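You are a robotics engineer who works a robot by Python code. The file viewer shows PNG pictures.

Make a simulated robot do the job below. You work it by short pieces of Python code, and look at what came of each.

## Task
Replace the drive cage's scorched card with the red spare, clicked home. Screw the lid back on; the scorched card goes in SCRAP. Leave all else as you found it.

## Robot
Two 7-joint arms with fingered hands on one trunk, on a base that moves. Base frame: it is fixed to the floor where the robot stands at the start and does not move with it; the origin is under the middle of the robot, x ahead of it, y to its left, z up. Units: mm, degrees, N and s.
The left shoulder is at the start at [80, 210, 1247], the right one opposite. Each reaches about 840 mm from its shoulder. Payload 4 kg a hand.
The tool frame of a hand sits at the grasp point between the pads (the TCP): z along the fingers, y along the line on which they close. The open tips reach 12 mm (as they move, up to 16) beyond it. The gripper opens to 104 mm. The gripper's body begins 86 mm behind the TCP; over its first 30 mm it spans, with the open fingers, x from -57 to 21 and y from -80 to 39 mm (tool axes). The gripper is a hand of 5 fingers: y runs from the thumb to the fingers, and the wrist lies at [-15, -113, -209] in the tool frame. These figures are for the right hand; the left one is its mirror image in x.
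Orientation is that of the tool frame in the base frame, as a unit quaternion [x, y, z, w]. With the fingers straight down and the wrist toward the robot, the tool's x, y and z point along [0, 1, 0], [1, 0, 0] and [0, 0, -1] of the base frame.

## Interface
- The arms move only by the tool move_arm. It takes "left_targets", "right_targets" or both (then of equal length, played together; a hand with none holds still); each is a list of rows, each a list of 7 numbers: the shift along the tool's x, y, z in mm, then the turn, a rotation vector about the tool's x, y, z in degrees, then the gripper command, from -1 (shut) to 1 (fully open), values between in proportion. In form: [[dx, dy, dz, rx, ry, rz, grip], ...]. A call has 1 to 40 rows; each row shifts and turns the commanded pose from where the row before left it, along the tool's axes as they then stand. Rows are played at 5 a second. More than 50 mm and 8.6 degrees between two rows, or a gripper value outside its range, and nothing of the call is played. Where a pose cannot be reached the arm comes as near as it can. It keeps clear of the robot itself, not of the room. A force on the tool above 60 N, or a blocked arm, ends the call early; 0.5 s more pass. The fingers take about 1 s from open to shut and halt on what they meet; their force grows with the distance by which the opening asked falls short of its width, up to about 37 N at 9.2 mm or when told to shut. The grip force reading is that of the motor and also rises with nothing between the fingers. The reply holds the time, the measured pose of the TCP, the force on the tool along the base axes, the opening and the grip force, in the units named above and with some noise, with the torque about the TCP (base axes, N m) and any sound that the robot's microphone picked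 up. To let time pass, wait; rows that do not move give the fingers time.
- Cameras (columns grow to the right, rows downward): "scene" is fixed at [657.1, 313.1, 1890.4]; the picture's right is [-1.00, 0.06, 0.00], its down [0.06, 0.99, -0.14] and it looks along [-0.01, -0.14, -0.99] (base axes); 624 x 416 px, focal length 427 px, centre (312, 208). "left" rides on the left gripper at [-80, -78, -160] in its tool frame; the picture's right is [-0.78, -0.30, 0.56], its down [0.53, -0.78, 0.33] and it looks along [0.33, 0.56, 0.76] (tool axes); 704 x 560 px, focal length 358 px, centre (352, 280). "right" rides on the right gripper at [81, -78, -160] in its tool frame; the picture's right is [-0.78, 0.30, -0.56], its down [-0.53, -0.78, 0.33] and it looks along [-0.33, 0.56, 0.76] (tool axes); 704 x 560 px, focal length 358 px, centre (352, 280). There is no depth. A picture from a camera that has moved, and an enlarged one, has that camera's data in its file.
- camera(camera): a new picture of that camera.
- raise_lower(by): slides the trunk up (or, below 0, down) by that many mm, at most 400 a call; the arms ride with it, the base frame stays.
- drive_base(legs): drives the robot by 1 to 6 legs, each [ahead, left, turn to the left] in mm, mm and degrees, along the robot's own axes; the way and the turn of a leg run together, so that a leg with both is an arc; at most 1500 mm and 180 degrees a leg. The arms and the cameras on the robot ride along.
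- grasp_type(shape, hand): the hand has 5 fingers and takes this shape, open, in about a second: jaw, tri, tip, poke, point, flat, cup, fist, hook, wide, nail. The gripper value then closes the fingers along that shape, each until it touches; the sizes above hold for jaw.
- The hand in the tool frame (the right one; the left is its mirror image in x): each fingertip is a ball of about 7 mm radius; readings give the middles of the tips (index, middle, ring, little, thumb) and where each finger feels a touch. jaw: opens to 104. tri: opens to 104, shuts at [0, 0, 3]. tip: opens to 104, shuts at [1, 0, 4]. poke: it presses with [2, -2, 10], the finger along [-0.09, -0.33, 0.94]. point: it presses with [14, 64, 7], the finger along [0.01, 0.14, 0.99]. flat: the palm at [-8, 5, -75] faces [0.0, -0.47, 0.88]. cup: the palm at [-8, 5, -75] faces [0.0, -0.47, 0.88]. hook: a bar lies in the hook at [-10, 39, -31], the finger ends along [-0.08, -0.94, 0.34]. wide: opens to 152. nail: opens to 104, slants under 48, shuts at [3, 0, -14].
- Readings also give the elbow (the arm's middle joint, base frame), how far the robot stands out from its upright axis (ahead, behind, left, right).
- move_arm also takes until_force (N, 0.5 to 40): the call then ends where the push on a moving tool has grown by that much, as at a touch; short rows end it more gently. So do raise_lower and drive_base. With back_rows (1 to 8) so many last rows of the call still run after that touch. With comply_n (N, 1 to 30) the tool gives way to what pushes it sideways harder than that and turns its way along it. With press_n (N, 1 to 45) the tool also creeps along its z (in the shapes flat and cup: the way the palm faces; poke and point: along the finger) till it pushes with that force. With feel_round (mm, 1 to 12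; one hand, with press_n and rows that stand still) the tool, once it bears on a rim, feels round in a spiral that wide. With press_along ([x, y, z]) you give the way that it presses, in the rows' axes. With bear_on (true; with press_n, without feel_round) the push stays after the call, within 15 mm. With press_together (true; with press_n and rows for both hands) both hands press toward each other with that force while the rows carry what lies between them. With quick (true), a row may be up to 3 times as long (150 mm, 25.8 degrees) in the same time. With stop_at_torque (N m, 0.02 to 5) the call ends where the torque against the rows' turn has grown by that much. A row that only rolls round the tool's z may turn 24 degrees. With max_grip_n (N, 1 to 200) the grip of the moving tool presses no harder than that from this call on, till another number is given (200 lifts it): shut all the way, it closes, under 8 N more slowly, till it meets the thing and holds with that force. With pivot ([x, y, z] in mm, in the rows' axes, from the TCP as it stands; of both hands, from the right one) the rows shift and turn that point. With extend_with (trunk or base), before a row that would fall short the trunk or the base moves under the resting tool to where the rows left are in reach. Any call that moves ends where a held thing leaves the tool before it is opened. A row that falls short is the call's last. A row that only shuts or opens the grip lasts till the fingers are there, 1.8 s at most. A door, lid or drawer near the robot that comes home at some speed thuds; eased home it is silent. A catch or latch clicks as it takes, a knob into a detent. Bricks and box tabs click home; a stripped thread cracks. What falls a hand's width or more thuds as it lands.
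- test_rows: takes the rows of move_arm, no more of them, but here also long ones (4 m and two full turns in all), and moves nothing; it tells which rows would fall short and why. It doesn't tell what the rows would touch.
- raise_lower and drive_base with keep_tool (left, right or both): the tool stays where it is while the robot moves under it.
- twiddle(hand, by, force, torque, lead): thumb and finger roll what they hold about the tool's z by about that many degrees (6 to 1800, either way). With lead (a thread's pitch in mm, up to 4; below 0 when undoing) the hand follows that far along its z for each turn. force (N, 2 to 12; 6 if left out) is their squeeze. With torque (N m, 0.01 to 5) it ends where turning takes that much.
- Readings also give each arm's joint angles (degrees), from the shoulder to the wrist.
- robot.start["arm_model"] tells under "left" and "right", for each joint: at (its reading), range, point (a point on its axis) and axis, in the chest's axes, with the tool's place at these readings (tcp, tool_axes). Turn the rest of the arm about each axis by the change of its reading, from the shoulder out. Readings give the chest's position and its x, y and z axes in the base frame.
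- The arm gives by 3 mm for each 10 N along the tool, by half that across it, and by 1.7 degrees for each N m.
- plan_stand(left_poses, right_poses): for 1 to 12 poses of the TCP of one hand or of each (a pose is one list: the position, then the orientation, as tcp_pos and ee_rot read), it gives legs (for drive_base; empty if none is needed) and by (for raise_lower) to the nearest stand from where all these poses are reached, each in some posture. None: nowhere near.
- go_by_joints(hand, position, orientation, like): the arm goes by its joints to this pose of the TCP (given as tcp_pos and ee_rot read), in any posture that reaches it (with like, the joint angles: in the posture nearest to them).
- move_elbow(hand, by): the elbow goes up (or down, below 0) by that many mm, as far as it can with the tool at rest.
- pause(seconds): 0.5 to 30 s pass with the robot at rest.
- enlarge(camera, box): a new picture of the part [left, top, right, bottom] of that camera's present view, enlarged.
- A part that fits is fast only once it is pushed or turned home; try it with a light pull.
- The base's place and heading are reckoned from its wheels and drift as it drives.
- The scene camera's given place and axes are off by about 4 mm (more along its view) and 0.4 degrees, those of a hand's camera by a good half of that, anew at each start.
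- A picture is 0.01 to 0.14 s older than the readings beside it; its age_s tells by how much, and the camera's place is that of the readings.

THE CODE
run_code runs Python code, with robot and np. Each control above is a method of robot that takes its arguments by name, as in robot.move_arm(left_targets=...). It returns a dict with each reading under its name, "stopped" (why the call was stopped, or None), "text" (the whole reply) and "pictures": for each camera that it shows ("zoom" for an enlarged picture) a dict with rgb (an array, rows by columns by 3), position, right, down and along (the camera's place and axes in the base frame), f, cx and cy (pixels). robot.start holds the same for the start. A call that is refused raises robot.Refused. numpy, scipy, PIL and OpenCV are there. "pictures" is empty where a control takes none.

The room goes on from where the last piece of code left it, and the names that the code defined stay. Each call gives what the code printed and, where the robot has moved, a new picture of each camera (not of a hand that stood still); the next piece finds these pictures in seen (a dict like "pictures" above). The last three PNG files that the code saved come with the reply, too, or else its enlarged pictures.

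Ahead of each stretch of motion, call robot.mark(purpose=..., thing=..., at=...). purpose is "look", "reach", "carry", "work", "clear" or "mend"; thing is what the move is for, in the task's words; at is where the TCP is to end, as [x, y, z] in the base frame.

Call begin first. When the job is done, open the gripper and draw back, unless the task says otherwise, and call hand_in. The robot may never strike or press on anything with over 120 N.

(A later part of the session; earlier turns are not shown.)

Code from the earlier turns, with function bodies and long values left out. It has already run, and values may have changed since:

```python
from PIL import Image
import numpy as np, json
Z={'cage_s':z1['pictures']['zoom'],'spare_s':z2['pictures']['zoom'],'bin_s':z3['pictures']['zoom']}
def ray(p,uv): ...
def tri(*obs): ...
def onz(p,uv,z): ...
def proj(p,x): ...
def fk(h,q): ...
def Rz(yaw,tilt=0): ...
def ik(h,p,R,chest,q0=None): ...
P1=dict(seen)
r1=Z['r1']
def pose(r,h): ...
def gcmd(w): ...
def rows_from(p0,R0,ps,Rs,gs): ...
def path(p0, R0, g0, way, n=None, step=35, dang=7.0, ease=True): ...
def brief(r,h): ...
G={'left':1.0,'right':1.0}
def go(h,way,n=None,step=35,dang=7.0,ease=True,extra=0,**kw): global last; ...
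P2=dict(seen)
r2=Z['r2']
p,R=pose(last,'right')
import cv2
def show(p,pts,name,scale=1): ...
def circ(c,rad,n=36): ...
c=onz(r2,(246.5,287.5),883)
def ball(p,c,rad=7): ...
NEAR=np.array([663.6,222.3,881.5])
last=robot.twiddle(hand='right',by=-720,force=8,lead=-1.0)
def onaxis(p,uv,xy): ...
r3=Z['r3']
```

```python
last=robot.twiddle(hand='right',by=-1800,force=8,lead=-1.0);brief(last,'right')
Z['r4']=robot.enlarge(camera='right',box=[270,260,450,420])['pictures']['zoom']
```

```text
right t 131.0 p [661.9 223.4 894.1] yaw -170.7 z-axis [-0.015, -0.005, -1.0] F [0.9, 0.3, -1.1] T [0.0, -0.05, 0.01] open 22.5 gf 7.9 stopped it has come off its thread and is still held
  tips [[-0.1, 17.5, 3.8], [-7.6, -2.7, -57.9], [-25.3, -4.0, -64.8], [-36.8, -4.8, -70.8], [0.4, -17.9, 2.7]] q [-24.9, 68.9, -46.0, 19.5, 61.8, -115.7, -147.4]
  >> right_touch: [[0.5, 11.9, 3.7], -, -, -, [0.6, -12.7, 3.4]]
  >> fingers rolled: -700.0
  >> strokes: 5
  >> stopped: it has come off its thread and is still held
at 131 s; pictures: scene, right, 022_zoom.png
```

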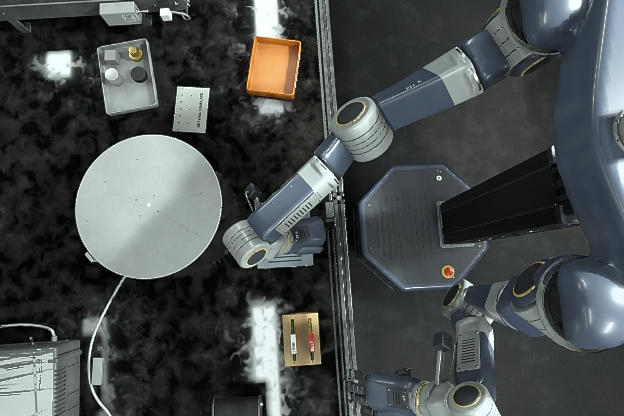

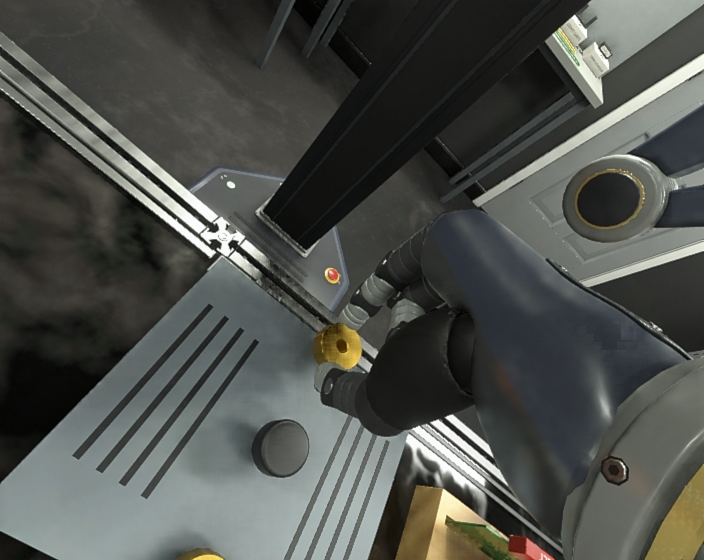

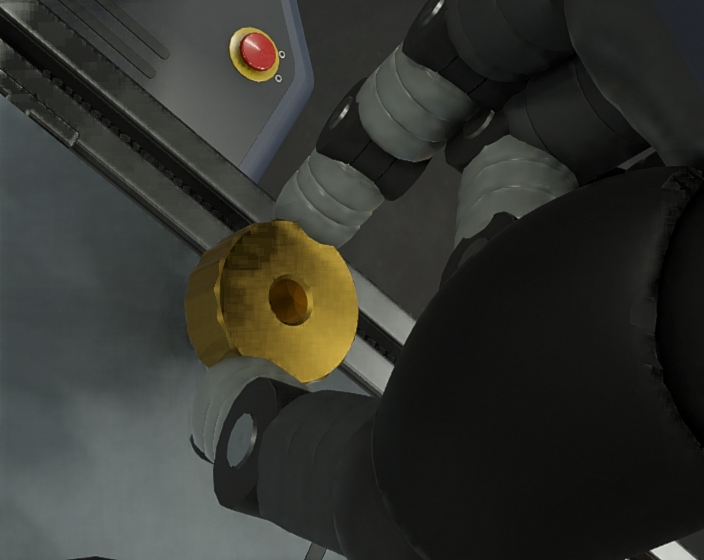

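```python
P4=dict(seen);r4=Z['r4']
print('bottom near -y',tri((Z['cage_r'],(403,527)),(r2,(172,541))))
print('bottom near +y',tri((Z['l1c'],(451,533)),(P2['right'],(188,307))))
print('spares block bottom near -y',tri((Z['l1'],(611,315)),(P2['right'],(104,192))))
print('knob top',tri((r1,(320,243)),(P4['right'],(286,448))))
p,R=pose(last,'right')
c=onz(r4,(291,299),p[2]+1.5);print('nut top',c,R.T@(c-p))
print('lid corner near -y',onz(P4['right'],(220,257),866.5))
way=[(p+[0,0,14],R,-1)]
rows=path(p,R,-1,way,n=2,ease=False)
rows+=path(p+[0,0,14],R,-1,[(np.array([660,190,925.]),Rz(150),-1),(np.array([660,100,915.]),Rz(85),-1),(np.array([660,70,860.]),Rz(50),-1),(np.array([660,70,785.]),Rz(20),-1)],dang=7.6)
print(len(rows));print(robot.test_rows(right_targets=rows)['text'])
```

```text
bottom near -y (array([654.1, 145.4, 753.4]), array([1.2, 1.2]))
bottom near +y (array([654.5, 300.8, 758. ]), array([0.1, 0.1]))
spares block bottom near -y (array([647.1, 419.8, 753.2]), array([0.2, 0.2]))
knob top (array([719.4, 222.7, 891. ]), array([0.5, 0.5]))
nut top [663.7 221.8 895.6] [ 1.9 -1.4 -1.5]
lid corner near -y [653.8 143.4 866.5]
27
every row is in reach
right fingertips at the last pose, as now bent (base frame): [[676.0, 75.0, 782.0], [660.0, 61.0, 844.0], [665.0, 45.0, 851.0], [668.0, 33.0, 857.0], [643.0, 64.0, 783.0]]
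at 131 s; pictures: scene
```

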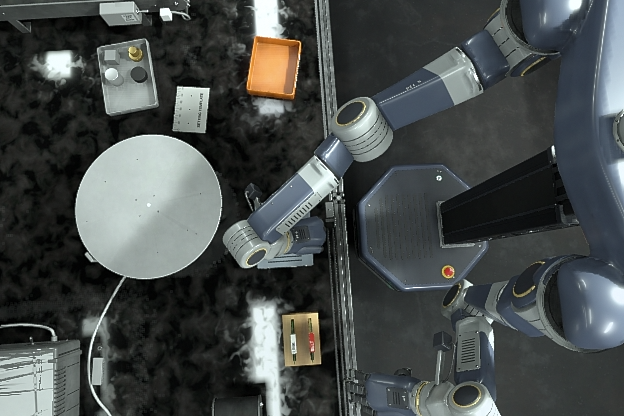

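```python
robot.mark(purpose='carry',thing="lid's near thumb nut",at=[660,70,770])
last=robot.move_arm(right_targets=rows,max_grip_n=8);G['right']=-1;brief(last,'right')
Z['r5']=robot.enlarge(camera='right',box=[270,260,450,420])['pictures']['zoom']
```

```text
right t 137.3 p [660.5  66.9 785. ] yaw 20.1 z-axis [0.001, 0.004, -1.0] F [-0.2, 0.1, -1.3] T [0.01, -0.03, 0.0] open 22.4 gf 8.0 stopped None
  tips [[-0.1, 17.5, 3.8], [-7.6, -2.7, -57.9], [-25.3, -4.0, -64.8], [-36.8, -4.8, -70.8], [-1.0, -17.7, 2.0]] q [34.0, -1.0, -45.6, 95.8, 5.7, -58.5, -10.5]
  >> right_touch: [[0.1, 12.1, 3.8], -, -, -, [0.5, -13.0, 3.6]]
  >> right joints allow a turn about the tool's z of: [120.0, -190.0]
at 137 s; pictures: scene, right, 027_zoom.png
```

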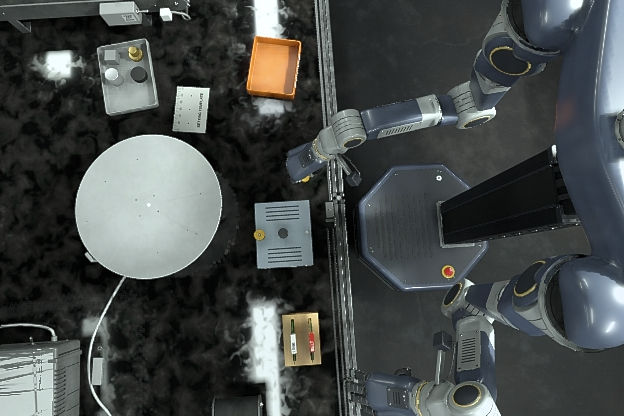

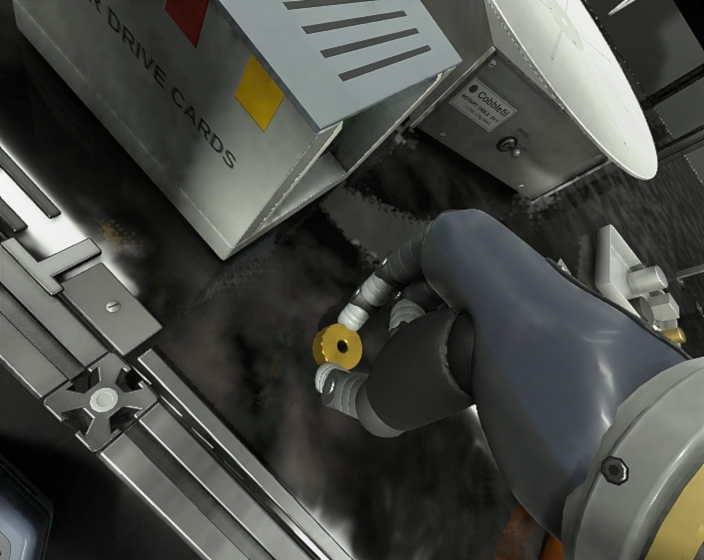

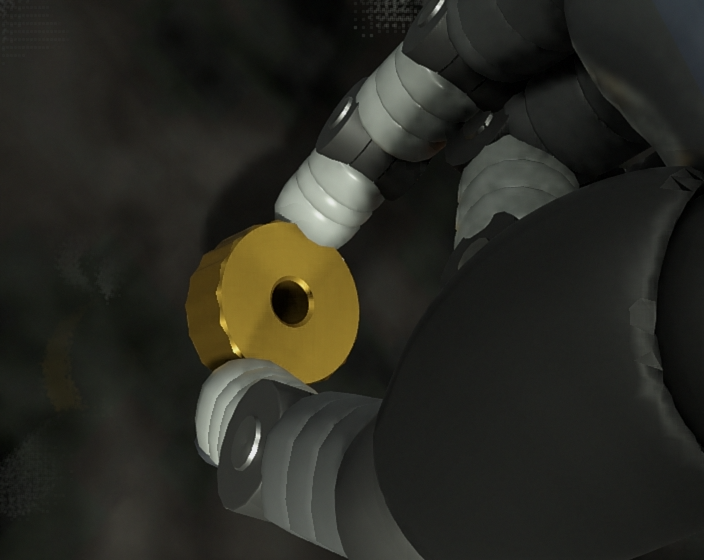

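```python
last=robot.move_arm(right_targets=[[0,0,5,0,0,0,-1]]*2+[[0,0,2,0,0,0,-1]]*7,until_force=2.0);brief(last,'right')
Z['r6']=robot.enlarge(camera='right',box=[270,260,450,420])['pictures']['zoom']
```

```text
right t 139.5 p [660.5  70.  767.4] yaw 20.1 z-axis [0.001, 0.004, -1.0] F [1.1, 0.2, 0.2] T [-0.02, 0.0, -0.01] open 19.4 gf 7.8 stopped stopped in row 8 (right hand): the force on the tool changed by as much as was asked; the commanded pose now lies on the row's line, as far along as the tool got
  tips [[0.0, 15.3, 3.7], [-7.6, -2.7, -57.9], [-25.3, -4.0, -64.8], [-36.8, -4.8, -70.8], [-0.5, -18.5, 2.5]] q [33.8, -1.5, -45.2, 92.7, 5.7, -55.1, -11.2]
  >> right_touch: [[1.0, 12.3, 4.4], -, -, -, [-0.4, -12.7, 2.4]]
  >> right joints allow a turn about the tool's z of: [170.0, -190.0]
  >> stopped in row 8 (right hand): the force on the tool changed by as much as was asked; the commanded pose now lies on the row's line, as far along as the tool got
at 140 s; pictures: scene, right, 030_zoom.png
```

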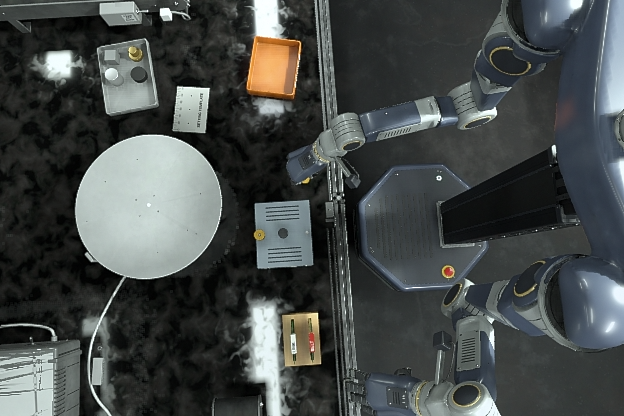

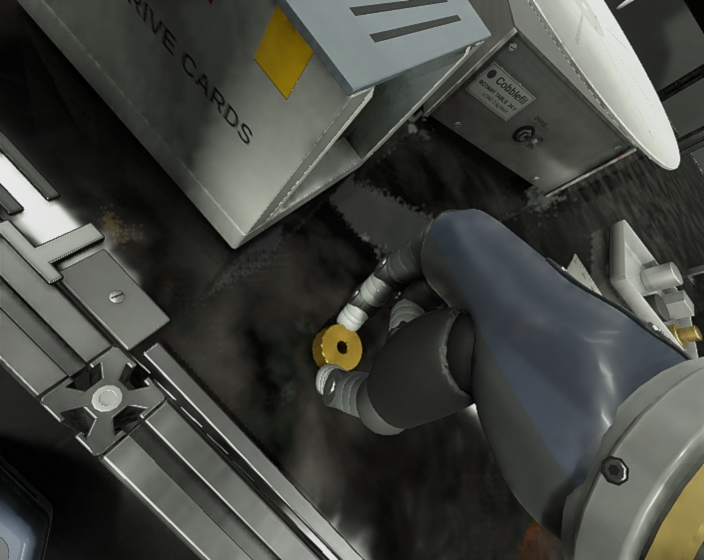

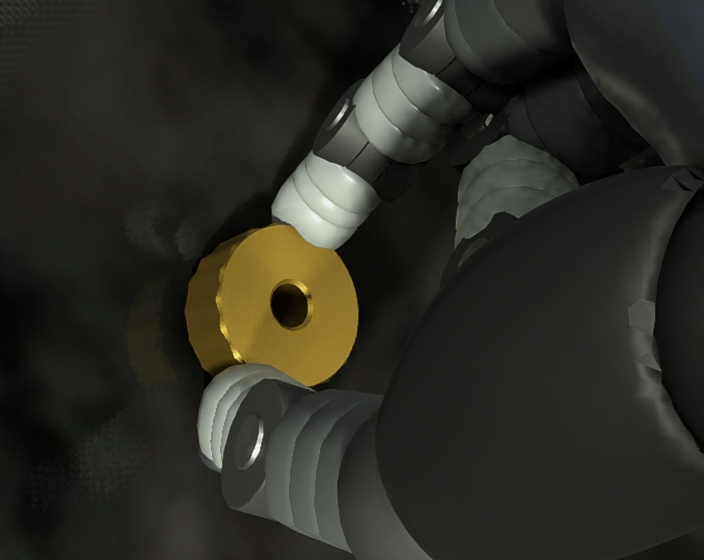

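```python
last=robot.pause(seconds=0.5);brief(last,'right');print(last['right_mean force'])
r6=Z['r6'];p,R=pose(last,'right')
c=onz(r6,(291,304),p[2]+1.5);print(c)
im=np.clip((r6['rgb'].astype(float)/255)**0.55*255,0,255).astype(np.uint8)
q=dict(r6);q['rgb']=im
show(q,circ(c,12.5)+circ(c-[0,0,12],12.5)+circ(c-[0,0,32],12.5,18),'a.png',1.5)
```

```text
right t 140.0 p [660.4  70.1 767.4] yaw 20.1 z-axis [0.001, 0.004, -1.0] F [0.2, -0.6, -0.5] T [0.04, -0.01, -0.01] open 19.4 gf 8.1 stopped None
  tips [[0.0, 15.3, 3.7], [-7.6, -2.7, -57.9], [-25.3, -4.0, -64.8], [-36.8, -4.8, -70.8], [-0.5, -18.5, 2.5]] q [33.8, -1.5, -45.2, 92.7, 5.7, -55.1, -11.2]
  >> right_touch: [[0.1, 12.1, 4.0], -, -, -, [-1.4, -12.7, 3.1]]
[0.2, 0.16, -0.1]
[659.9  70.  768.9]
at 140 s; pictures: scene, a.png
```

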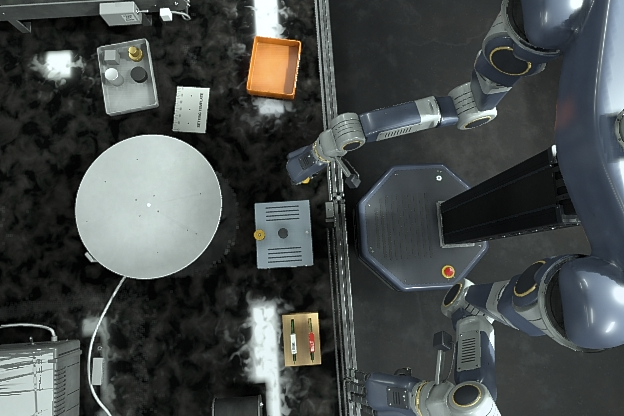

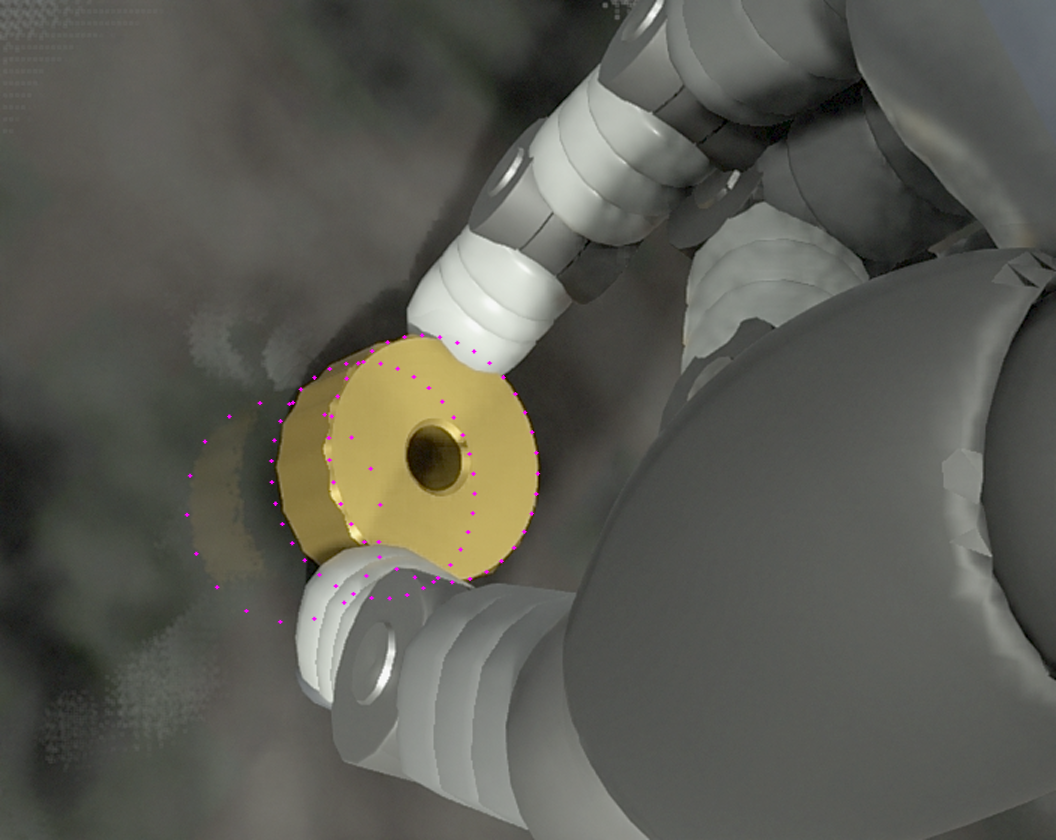

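```python
NUT1=pose(last,'right')
robot.mark(purpose='clear',thing="lid's near thumb nut",at=[660,70,790])
last=robot.move_arm(right_targets=[[0,0,0,0,0,0,gcmd(38)]]);G['right']=gcmd(38)
robot.mark(purpose='reach',thing="lid's far thumb nut",at=[776,222.7,882])
r=go('right',[(np.array([660,70,805.]),Rz(20),gcmd(38)),(np.array([680,85,892.]),Rz(8),gcmd(38)),(np.array([750,190,918.]),Rz(-14),gcmd(38)),(np.array([776.3,222.7,905.]),Rz(-20),gcmd(38))],step=32)
Z['r7']=robot.enlarge(camera='right',box=[240,240,460,440])['pictures']['zoom']
Z['s7']=robot.enlarge(camera='scene',box=[252,130,356,230])['pictures']['zoom']
```

```text
right t 144.2 p [776.6 223.  903.8] yaw -20.0 z-axis [0.001, -0.002, -1.0] F [-0.4, 0.2, -0.3] T [-0.02, -0.03, -0.04] open 37.1 gf 0.0 stopped None
  tips [[0.5, 25.4, 3.6], [-8.1, -4.3, -47.9], [-25.0, -7.4, -56.0], [-36.0, -9.8, -62.0], [-0.1, -27.2, 2.2]] q [-17.2, 48.4, -41.6, 63.1, -5.0, -89.6, 70.4]
  >> right joints allow a turn about the tool's z of: [50.0, -140.0]
at 144 s; pictures: scene, right, 036_zoom.png, 037_zoom.png
```

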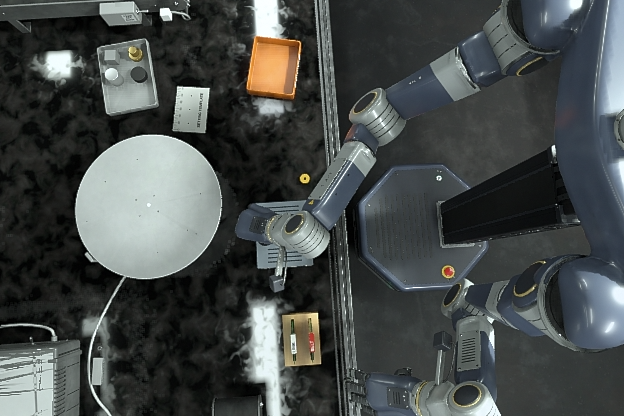

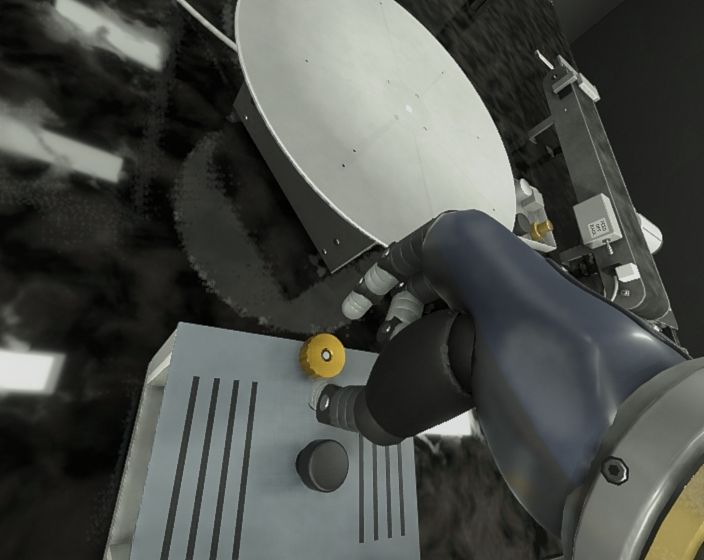

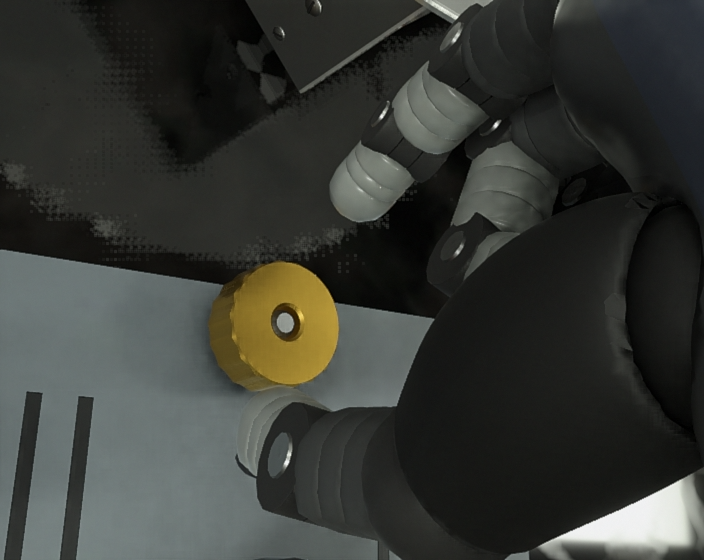

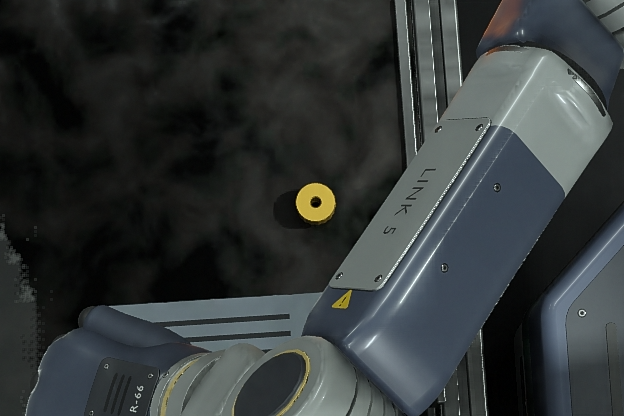

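```python
r7=Z['r7'];P7=dict(seen)
c,e=tri((r1,(432,100.5)),(r7,(287.5,321.5)));print(c,e,onz(r7,(287.5,321.5),883.4))
c2=onz(r7,(287.5,321.5),883.4)
FAR=np.array([(c[0]+c2[0])/2,(c[1]+c2[1])/2,881.5]);print(FAR)
assert np.linalg.norm(FAR[:2]-[776.3,222.7])<3
r=go('right',[(FAR,Rz(-20),gcmd(34))],n=3)
robot.mark(purpose='work',thing="lid's far thumb nut",at=[FAR[0],FAR[1],892])
last=robot.twiddle(hand='right',by=-1800,force=8,lead=-1.0);brief(last,'right')
Z['r8']=robot.enlarge(camera='right',box=[270,260,450,420])['pictures']['zoom']
```

```text
[775.7 222.6 884.4] [0.2 0.2] [776.2 221.9 883.4]
[776.  222.2 881.5]
right t 145.2 p [776.8 222.3 883.6] yaw -20.0 z-axis [-0.002, -0.004, -1.0] F [0.8, 0.2, -0.5] T [-0.01, 0.02, 0.0] open 34.5 gf 0.0 stopped None
  tips [[1.1, 23.4, 4.6], [-8.1, -4.3, -47.9], [-25.0, -7.4, -56.0], [-36.0, -9.8, -62.0], [-0.3, -25.0, 2.8]] q [-17.2, 46.8, -41.9, 61.1, -5.9, -86.6, 71.4]
  >> right joints allow a turn about the tool's z of: [50.0, -130.0]
right t 212.6 p [774.7 223.7 885.1] yaw 88.6 z-axis [-0.002, -0.004, -1.0] F [-0.2, -0.3, 0.7] T [0.0, 0.0, 0.0] open 33.2 gf 0.1 stopped None
  tips [[-0.1, 23.2, 4.2], [-9.1, -2.9, -47.9], [-24.9, -7.3, -55.1], [-36.5, -8.5, -60.6], [0.6, -24.4, 2.9]] q [-6.0, 53.7, -29.9, 44.8, 56.8, -77.3, -64.9]
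  >> fingers rolled: -590.0
  >> strokes: 7
at 213 s; pictures: scene, right, 041_zoom.png
```

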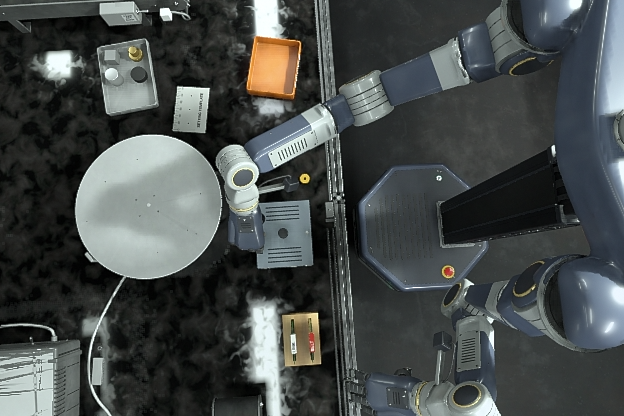

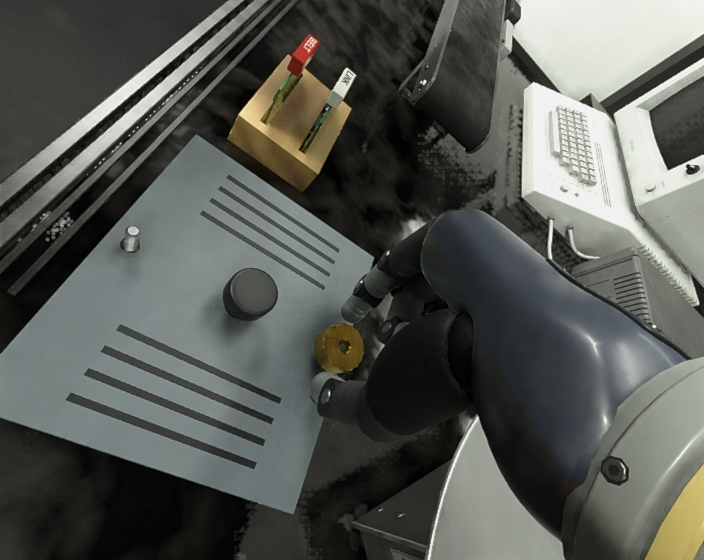

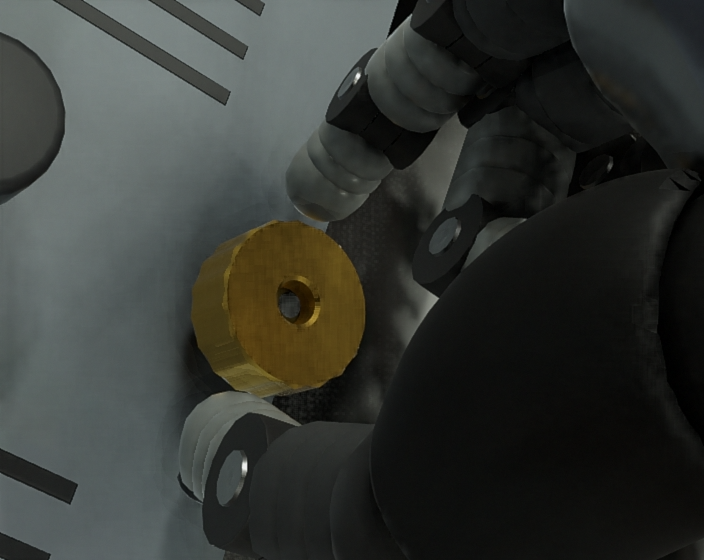

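```python
P8=dict(seen)
Z['r8stud']=robot.enlarge(camera='right',box=[90,200,180,280])['pictures']['zoom']
last=robot.twiddle(hand='right',by=-1800,force=8,lead=-1.0);brief(last,'right')
Z['r9']=robot.enlarge(camera='right',box=[270,260,450,420])['pictures']['zoom']
```

```text
right t 276.5 p [774.3 223.1 888.3] yaw 98.1 z-axis [-0.007, -0.011, -1.0] F [0.1, -0.1, 0.4] T [0.02, -0.02, 0.02] open 31.1 gf 0.0 stopped None
  tips [[-0.1, 23.2, 4.2], [-9.1, -4.3, -47.0], [-25.2, -6.1, -55.6], [-35.4, -7.4, -61.7], [0.6, -24.4, 2.9]] q [-10.0, 57.7, -23.7, 36.2, 55.3, -82.5, -76.6]
  >> fingers rolled: -490.0
  >> strokes: 6
at 277 s; pictures: scene, right, 043_zoom.png, 045_zoom.png
```

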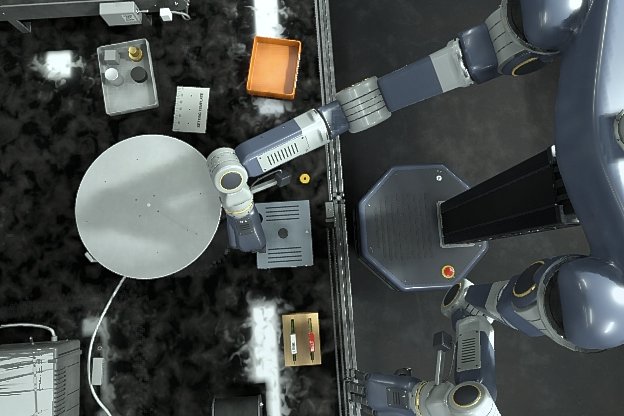

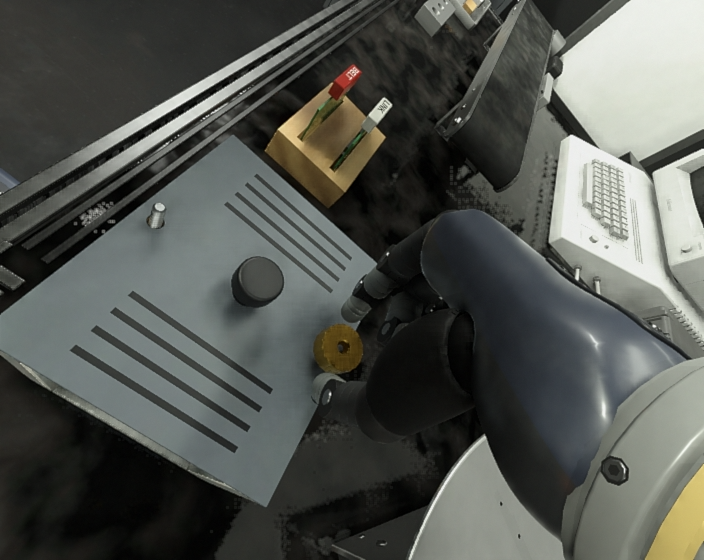

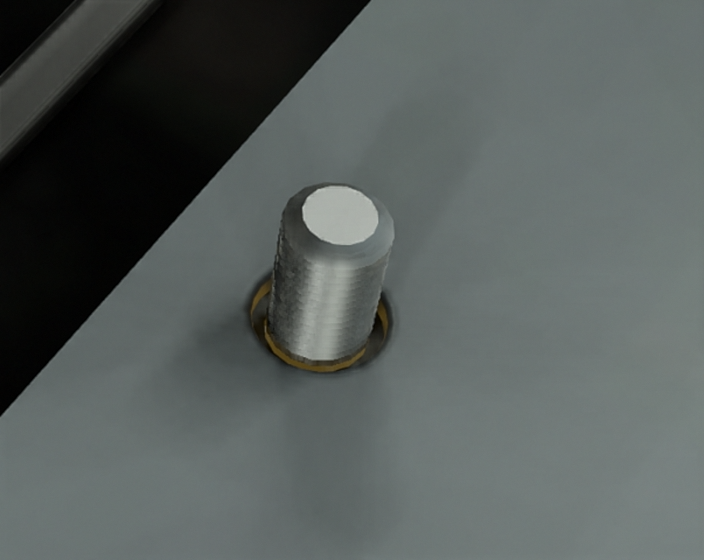

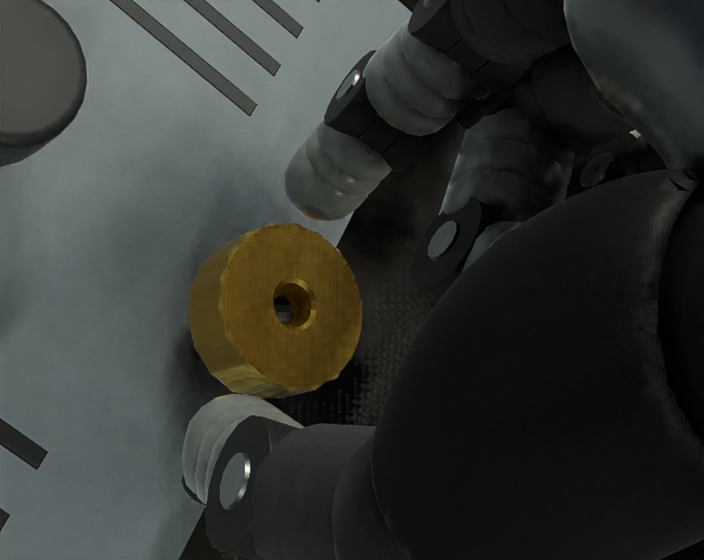

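```python
P9=dict(seen)
last=robot.twiddle(hand='right',by=-1080,force=8,lead=-1.0);brief(last,'right')
Z['r10']=robot.enlarge(camera='right',box=[270,260,450,420])['pictures']['zoom']
```

```text
right t 314.3 p [774.2 224.4 894.8] yaw 97.7 z-axis [-0.011, -0.011, -1.0] F [-0.4, -0.5, -0.5] T [0.0, -0.02, -0.02] open 19.0 gf 8.4 stopped it has come off its thread and is still held
  tips [[0.4, 17.4, 4.0], [-7.5, -3.5, -58.3], [-24.4, -4.8, -66.1], [-36.5, -5.0, -69.7], [0.1, -17.6, 3.1]] q [-10.4, 57.6, -21.3, 37.4, 53.4, -83.8, -75.7]
  >> right_touch: [[1.1, 12.3, 3.6], -, -, -, [0.3, -13.1, 2.9]]
  >> fingers rolled: -300.0
  >> strokes: 4
  >> stopped: it has come off its thread and is still held
at 314 s; pictures: scene, right, 048_zoom.png
```

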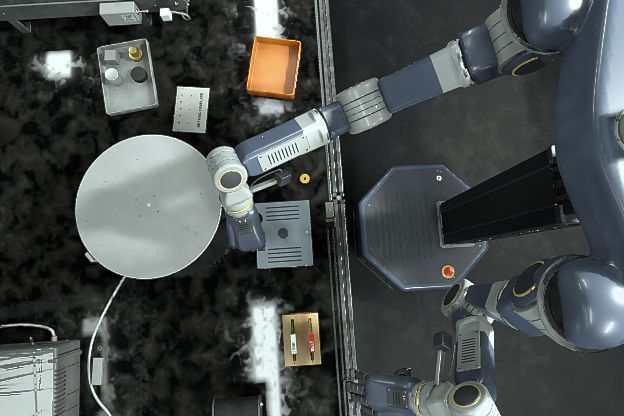

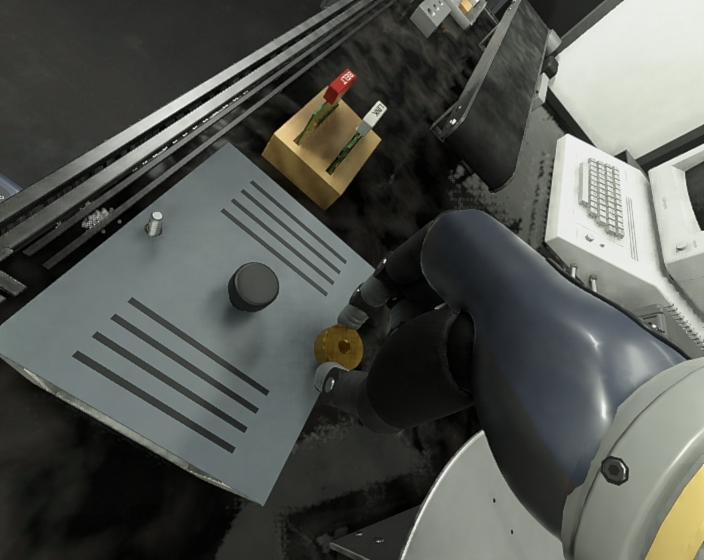

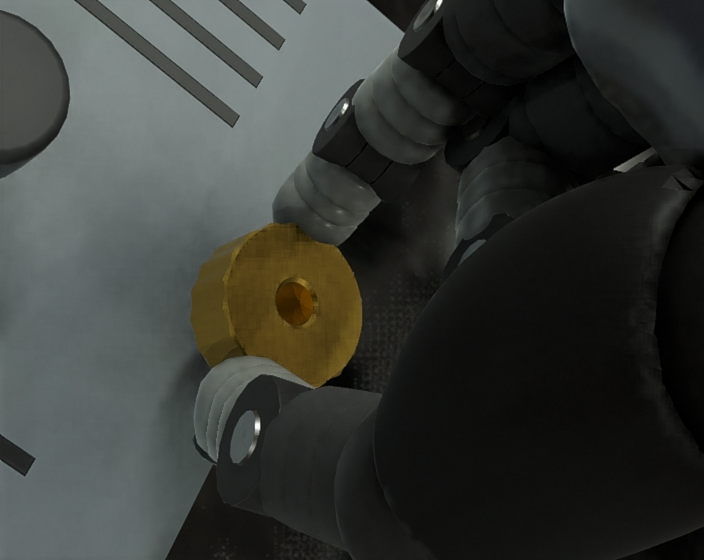

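```python
P10=dict(seen)
p,R=pose(last,'right')
robot.mark(purpose='carry',thing="lid's far thumb nut",at=[740,70,767])
rows=path(p,R,-1,[(p+[0,0,14],R,-1)],n=2,ease=False)
rows+=path(p+[0,0,14],R,-1,[(np.array([765,180,920.]),Rz(80),-1),(np.array([745,90,905.]),Rz(52),-1),(np.array([740,70,850.]),Rz(35),-1),(np.array([740,70,777.]),Rz(20),-1)],dang=7.0)
print(len(rows))
last=robot.move_arm(right_targets=rows,max_grip_n=8);G['right']=-1;brief(last,'right')
dz=pose(last,'right')[0][2]-764.5
last=robot.move_arm(right_targets=[[0,0,dz/6,0,0,0,-1]]*6,until_force=2.0);brief(last,'right')
Z['r11']=robot.enlarge(camera='right',box=[270,260,450,420])['pictures']['zoom']
```

```text
14
right t 317.5 p [740.3  68.5 777. ] yaw 20.4 z-axis [-0.001, 0.006, -1.0] F [-0.2, 0.1, -0.4] T [0.01, 0.01, 0.0] open 19.0 gf 8.2 stopped None
  tips [[0.4, 17.4, 4.0], [-7.5, -3.5, -58.3], [-24.4, -4.8, -66.1], [-36.5, -5.0, -69.7], [0.1, -17.6, 3.1]] q [3.1, 14.5, -16.0, 78.6, 10.2, -55.7, -9.8]
  >> right_touch: [[0.3, 12.9, 3.4], -, -, -, [-0.1, -12.9, 3.1]]
  >> right joints allow a turn about the tool's z of: [140.0, -110.0]
right t 319.3 p [740.4  67.8 766.9] yaw 20.4 z-axis [-0.001, 0.006, -1.0] F [-0.1, 0.8, 0.0] T [0.01, -0.01, 0.0] open 19.0 gf 7.9 stopped stopped in row 6 (right hand): the force on the tool changed by as much as was asked; the commanded pose now lies on the row's line, as far along as the tool got
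  tips [[0.4, 17.4, 4.0], [-8.0, -2.2, -59.1], [-25.2, -4.8, -66.0], [-36.5, -5.0, -69.7], [1.2, -17.4, 3.2]] q [3.2, 14.2, -16.0, 77.1, 10.3, -54.0, -10.3]
  >> right_touch: [[0.1, 12.7, 4.1], -, -, -, [0.2, -13.5, 3.0]]
  >> right joints allow a turn about the tool's z of: [130.0, -110.0]
  >> stopped in row 6 (right hand): the force on the tool changed by as much as was asked; the commanded pose now lies on the row's line, as far along as the tool got
at 319 s; pictures: scene, right, 052_zoom.png
```

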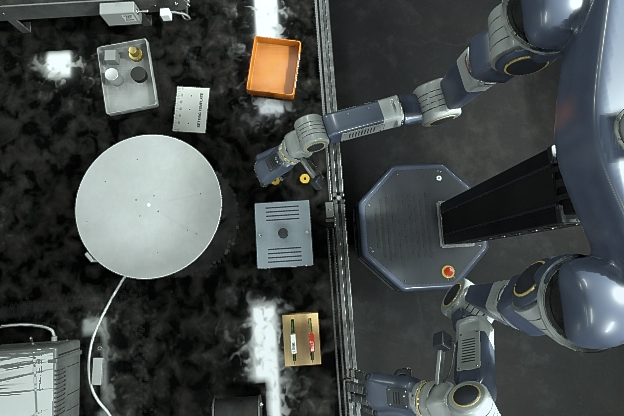

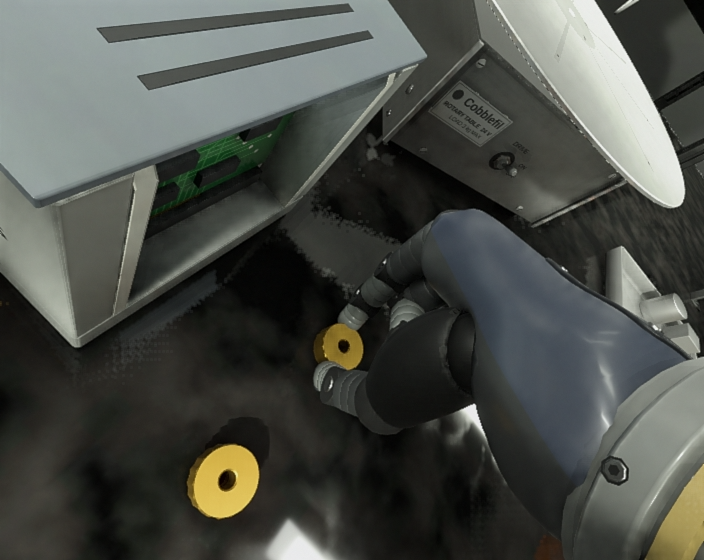

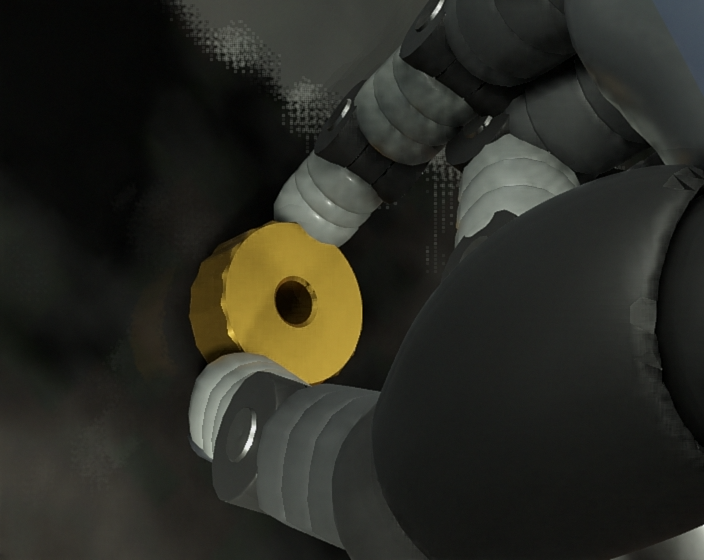

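```python
NUT2=pose(last,'right');P11=dict(seen)
print('nut1 seen',onz(P11['right'],(227,480),768.9))
robot.mark(purpose='clear',thing="lid's far thumb nut",at=[740,68,790])
last=robot.move_arm(right_targets=[[0,0,0,0,0,0,gcmd(38)]]);G['right']=gcmd(38)
robot.mark(purpose='reach',thing="lid's knob",at=[719.7,222.4,889])
r=go('right',[(np.array([740,68,805.]),Rz(20),gcmd(40)),(np.array([736,84,892.]),Rz(22),gcmd(55)),(np.array([725,180,926.]),Rz(27),gcmd(80)),(np.array([719.7,222.4,922.]),Rz(30),gcmd(90))],step=34)
last=robot.grasp_type(shape='tri',hand='right');G['right']=1;brief(last,'right')
Z['r12']=robot.enlarge(camera='right',box=[200,230,440,470])['pictures']['zoom']
```

```text
nut1 seen [660.1  69.2 768.9]
right t 323.3 p [720.  224.5 920.7] yaw 29.5 z-axis [-0.005, -0.009, -1.0] F [0.8, 1.0, 0.7] T [0.01, 0.03, 0.01] open 94.0 gf 0.1 stopped None
  tips [[-0.3, 52.3, 3.5], [-9.2, -3.8, -46.4], [-24.4, -6.7, -55.6], [-35.7, -7.7, -61.8], [0.0, -52.1, 3.1]] q [-14.9, 31.6, -22.3, 86.9, 6.6, -79.9, 9.0]
  >> right joints allow a turn about the tool's z of: [130.0, -120.0]
right t 324.2 p [720.  224.5 920.5] yaw 29.5 z-axis [-0.004, -0.007, -1.0] F [0.4, 0.3, 0.1] T [0.0, 0.01, 0.01] open 91.5 gf 0.1 stopped None
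  tips [[8.7, 55.9, 3.9], [-9.2, 51.8, 4.0], [-24.4, -6.7, -55.6], [-35.7, -7.7, -61.8], [1.3, -58.6, 1.7]] q [-14.9, 31.6, -22.3, 86.9, 6.6, -79.7, 9.0]
at 324 s; pictures: scene, right, 057_zoom.png
```

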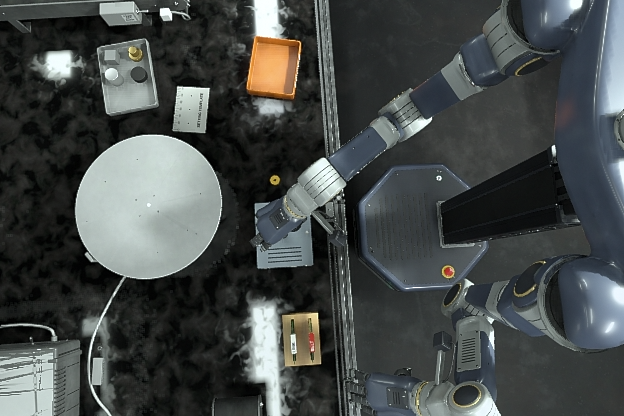

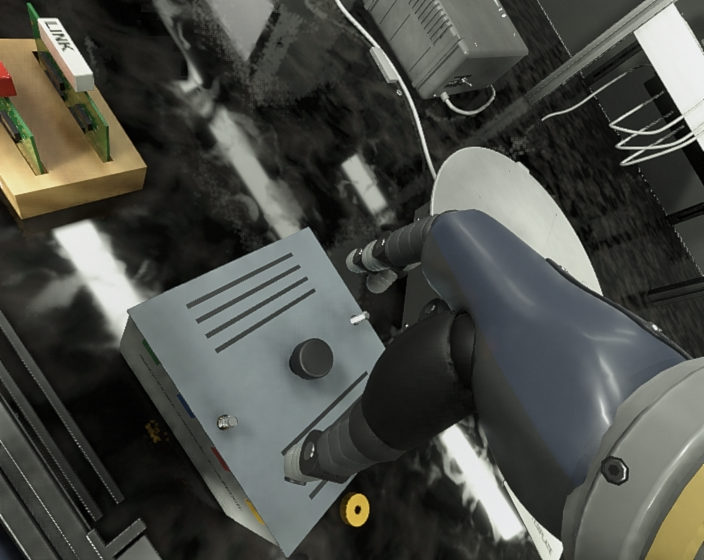

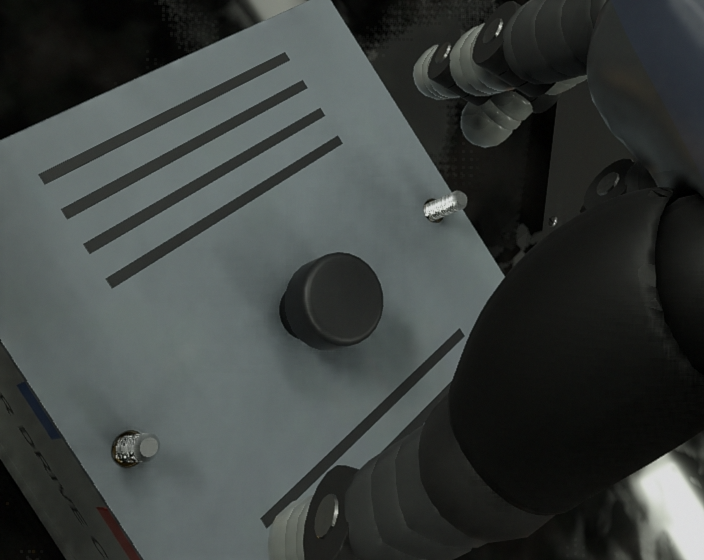

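```python
r12=Z['r12'];P12=dict(seen)
k,e=tri((r1,(320,243)),(P4['right'],(286,448)),(r12,(339,299)),(P8['right'],(255,292)));print('knob',k,e,onz(r12,(339,299),891))
print('near stud',tri((r12,(149,446)),(Z['r8stud'],(340,215)),(r1,(172.5,444))),onz(r12,(149,446),882.5))
print('far stud',tri((r12,(459,201)),(r7,(285.5,322.5)),(r1,(431.5,101.5))),onz(r12,(459,201),882.5))
print('holes',onz(r12,(129,449),866.5),onz(r12,(434,210),866.5))
KN=onz(r12,(339,299),891);KN=(KN+k)/2;KN[2]=888.5
r=go('right',[(KN+[0,0,12],Rz(30),gcmd(46)),(KN,Rz(30),gcmd(38))],n=5)
```

```text
knob [719.4 223.2 890.2] [0.9 0.3 0.8 1. ] [718.  223.5 891. ]
near stud (array([663.2, 222.4, 885. ]), array([0.4, 0.7, 1. ])) [663.8 222.4 882.5]
far stud (array([775.7, 222.6, 882.9]), array([0.7, 0.6, 0.2])) [775.3 223.  882.5]
holes [663.8 222.  866.5] [777.4 223.1 866.5]
right t 327.7 p [719.8 222.8 888.6] yaw 30.6 z-axis [0.003, 0.001, -1.0] F [0.0, -1.2, 0.0] T [0.01, 0.03, -0.04] open 41.9 gf 3.9 stopped None
  tips [[9.6, 28.7, 3.6], [-9.0, 26.5, 4.2], [-24.5, -6.5, -56.1], [-36.8, -8.7, -62.8], [0.2, -27.6, 2.5]] q [-14.2, 28.1, -22.6, 84.7, 6.5, -73.6, 7.2]
  >> right joints allow a turn about the tool's z of: [130.0, -120.0]
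at 328 s; pictures: scene, right
```

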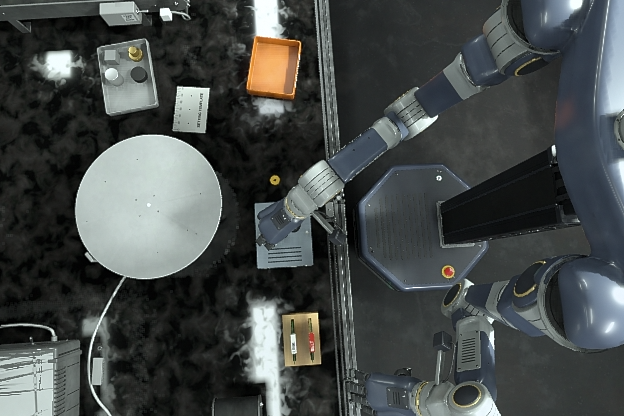

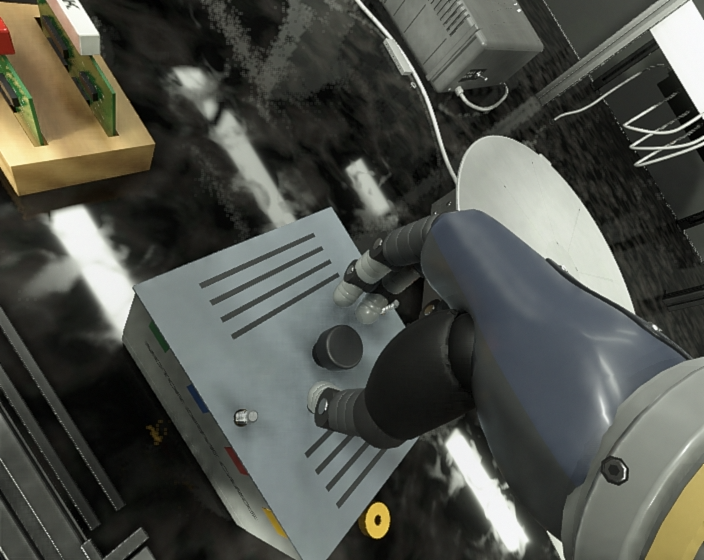

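```python
last=robot.move_arm(right_targets=[[0,0,0,0,0,0,-1]],max_grip_n=20);G['right']=-1;brief(last,'right')
LID0=pose(last,'right')
PL0=robot.camera(camera='right')['pictures']['right']
Z['lid0']=robot.enlarge(camera='right',box=[120,190,440,470])['pictures']['zoom']
robot.mark(purpose='carry',thing="lid",at=[720,-45,778])
last=robot.move_arm(right_targets=[[0,0,-5,0,0,0,-1],[0,0,-8,0,0,0,-1],[0,0,-10,0,0,0,-1],[0,0,-10,0,0,0,-1]],until_force=14);brief(last,'right')
Z['lid1']=robot.enlarge(camera='right',box=[120,190,440,470])['pictures']['zoom']
```

```text
right t 329.6 p [719.2 223.5 888.6] yaw 30.6 z-axis [0.005, 0.001, -1.0] F [-1.3, 0.4, -0.2] T [0.02, -0.02, 0.0] open 13.3 gf 19.8 stopped None
  tips [[8.9, 13.5, 4.4], [-9.2, 11.8, 4.0], [-25.9, -7.6, -60.7], [-35.9, -6.4, -66.6], [-0.6, -17.0, 2.3]] q [-14.1, 28.1, -22.5, 84.8, 6.5, -73.6, 7.1]
  >> right_touch: [[6.0, 8.5, 5.0], [-6.9, 9.7, 4.2], -, -, [-0.5, -12.3, 3.1]]
  >> right joints allow a turn about the tool's z of: [130.0, -120.0]
right t 331.3 p [718.  223.9 923. ] yaw 30.6 z-axis [0.005, 0.001, -1.0] F [0.4, 0.2, -2.1] T [-0.01, -0.05, 0.01] open 13.4 gf 20.3 stopped None
  tips [[8.9, 13.5, 4.4], [-9.2, 11.8, 4.0], [-25.8, -5.1, -64.7], [-37.0, -6.7, -70.2], [-0.6, -17.0, 2.3]] q [-14.6, 31.1, -22.1, 87.8, 7.3, -79.5, 7.7]
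  >> right_touch: [[5.8, 9.2, 4.9], [-6.6, 9.0, 3.8], -, -, [0.3, -12.4, 3.1]]
  >> right joints allow a turn about the tool's z of: [140.0, -120.0]
at 331 s; pictures: scene, right, 063_zoom.png, 065_zoom.png
```

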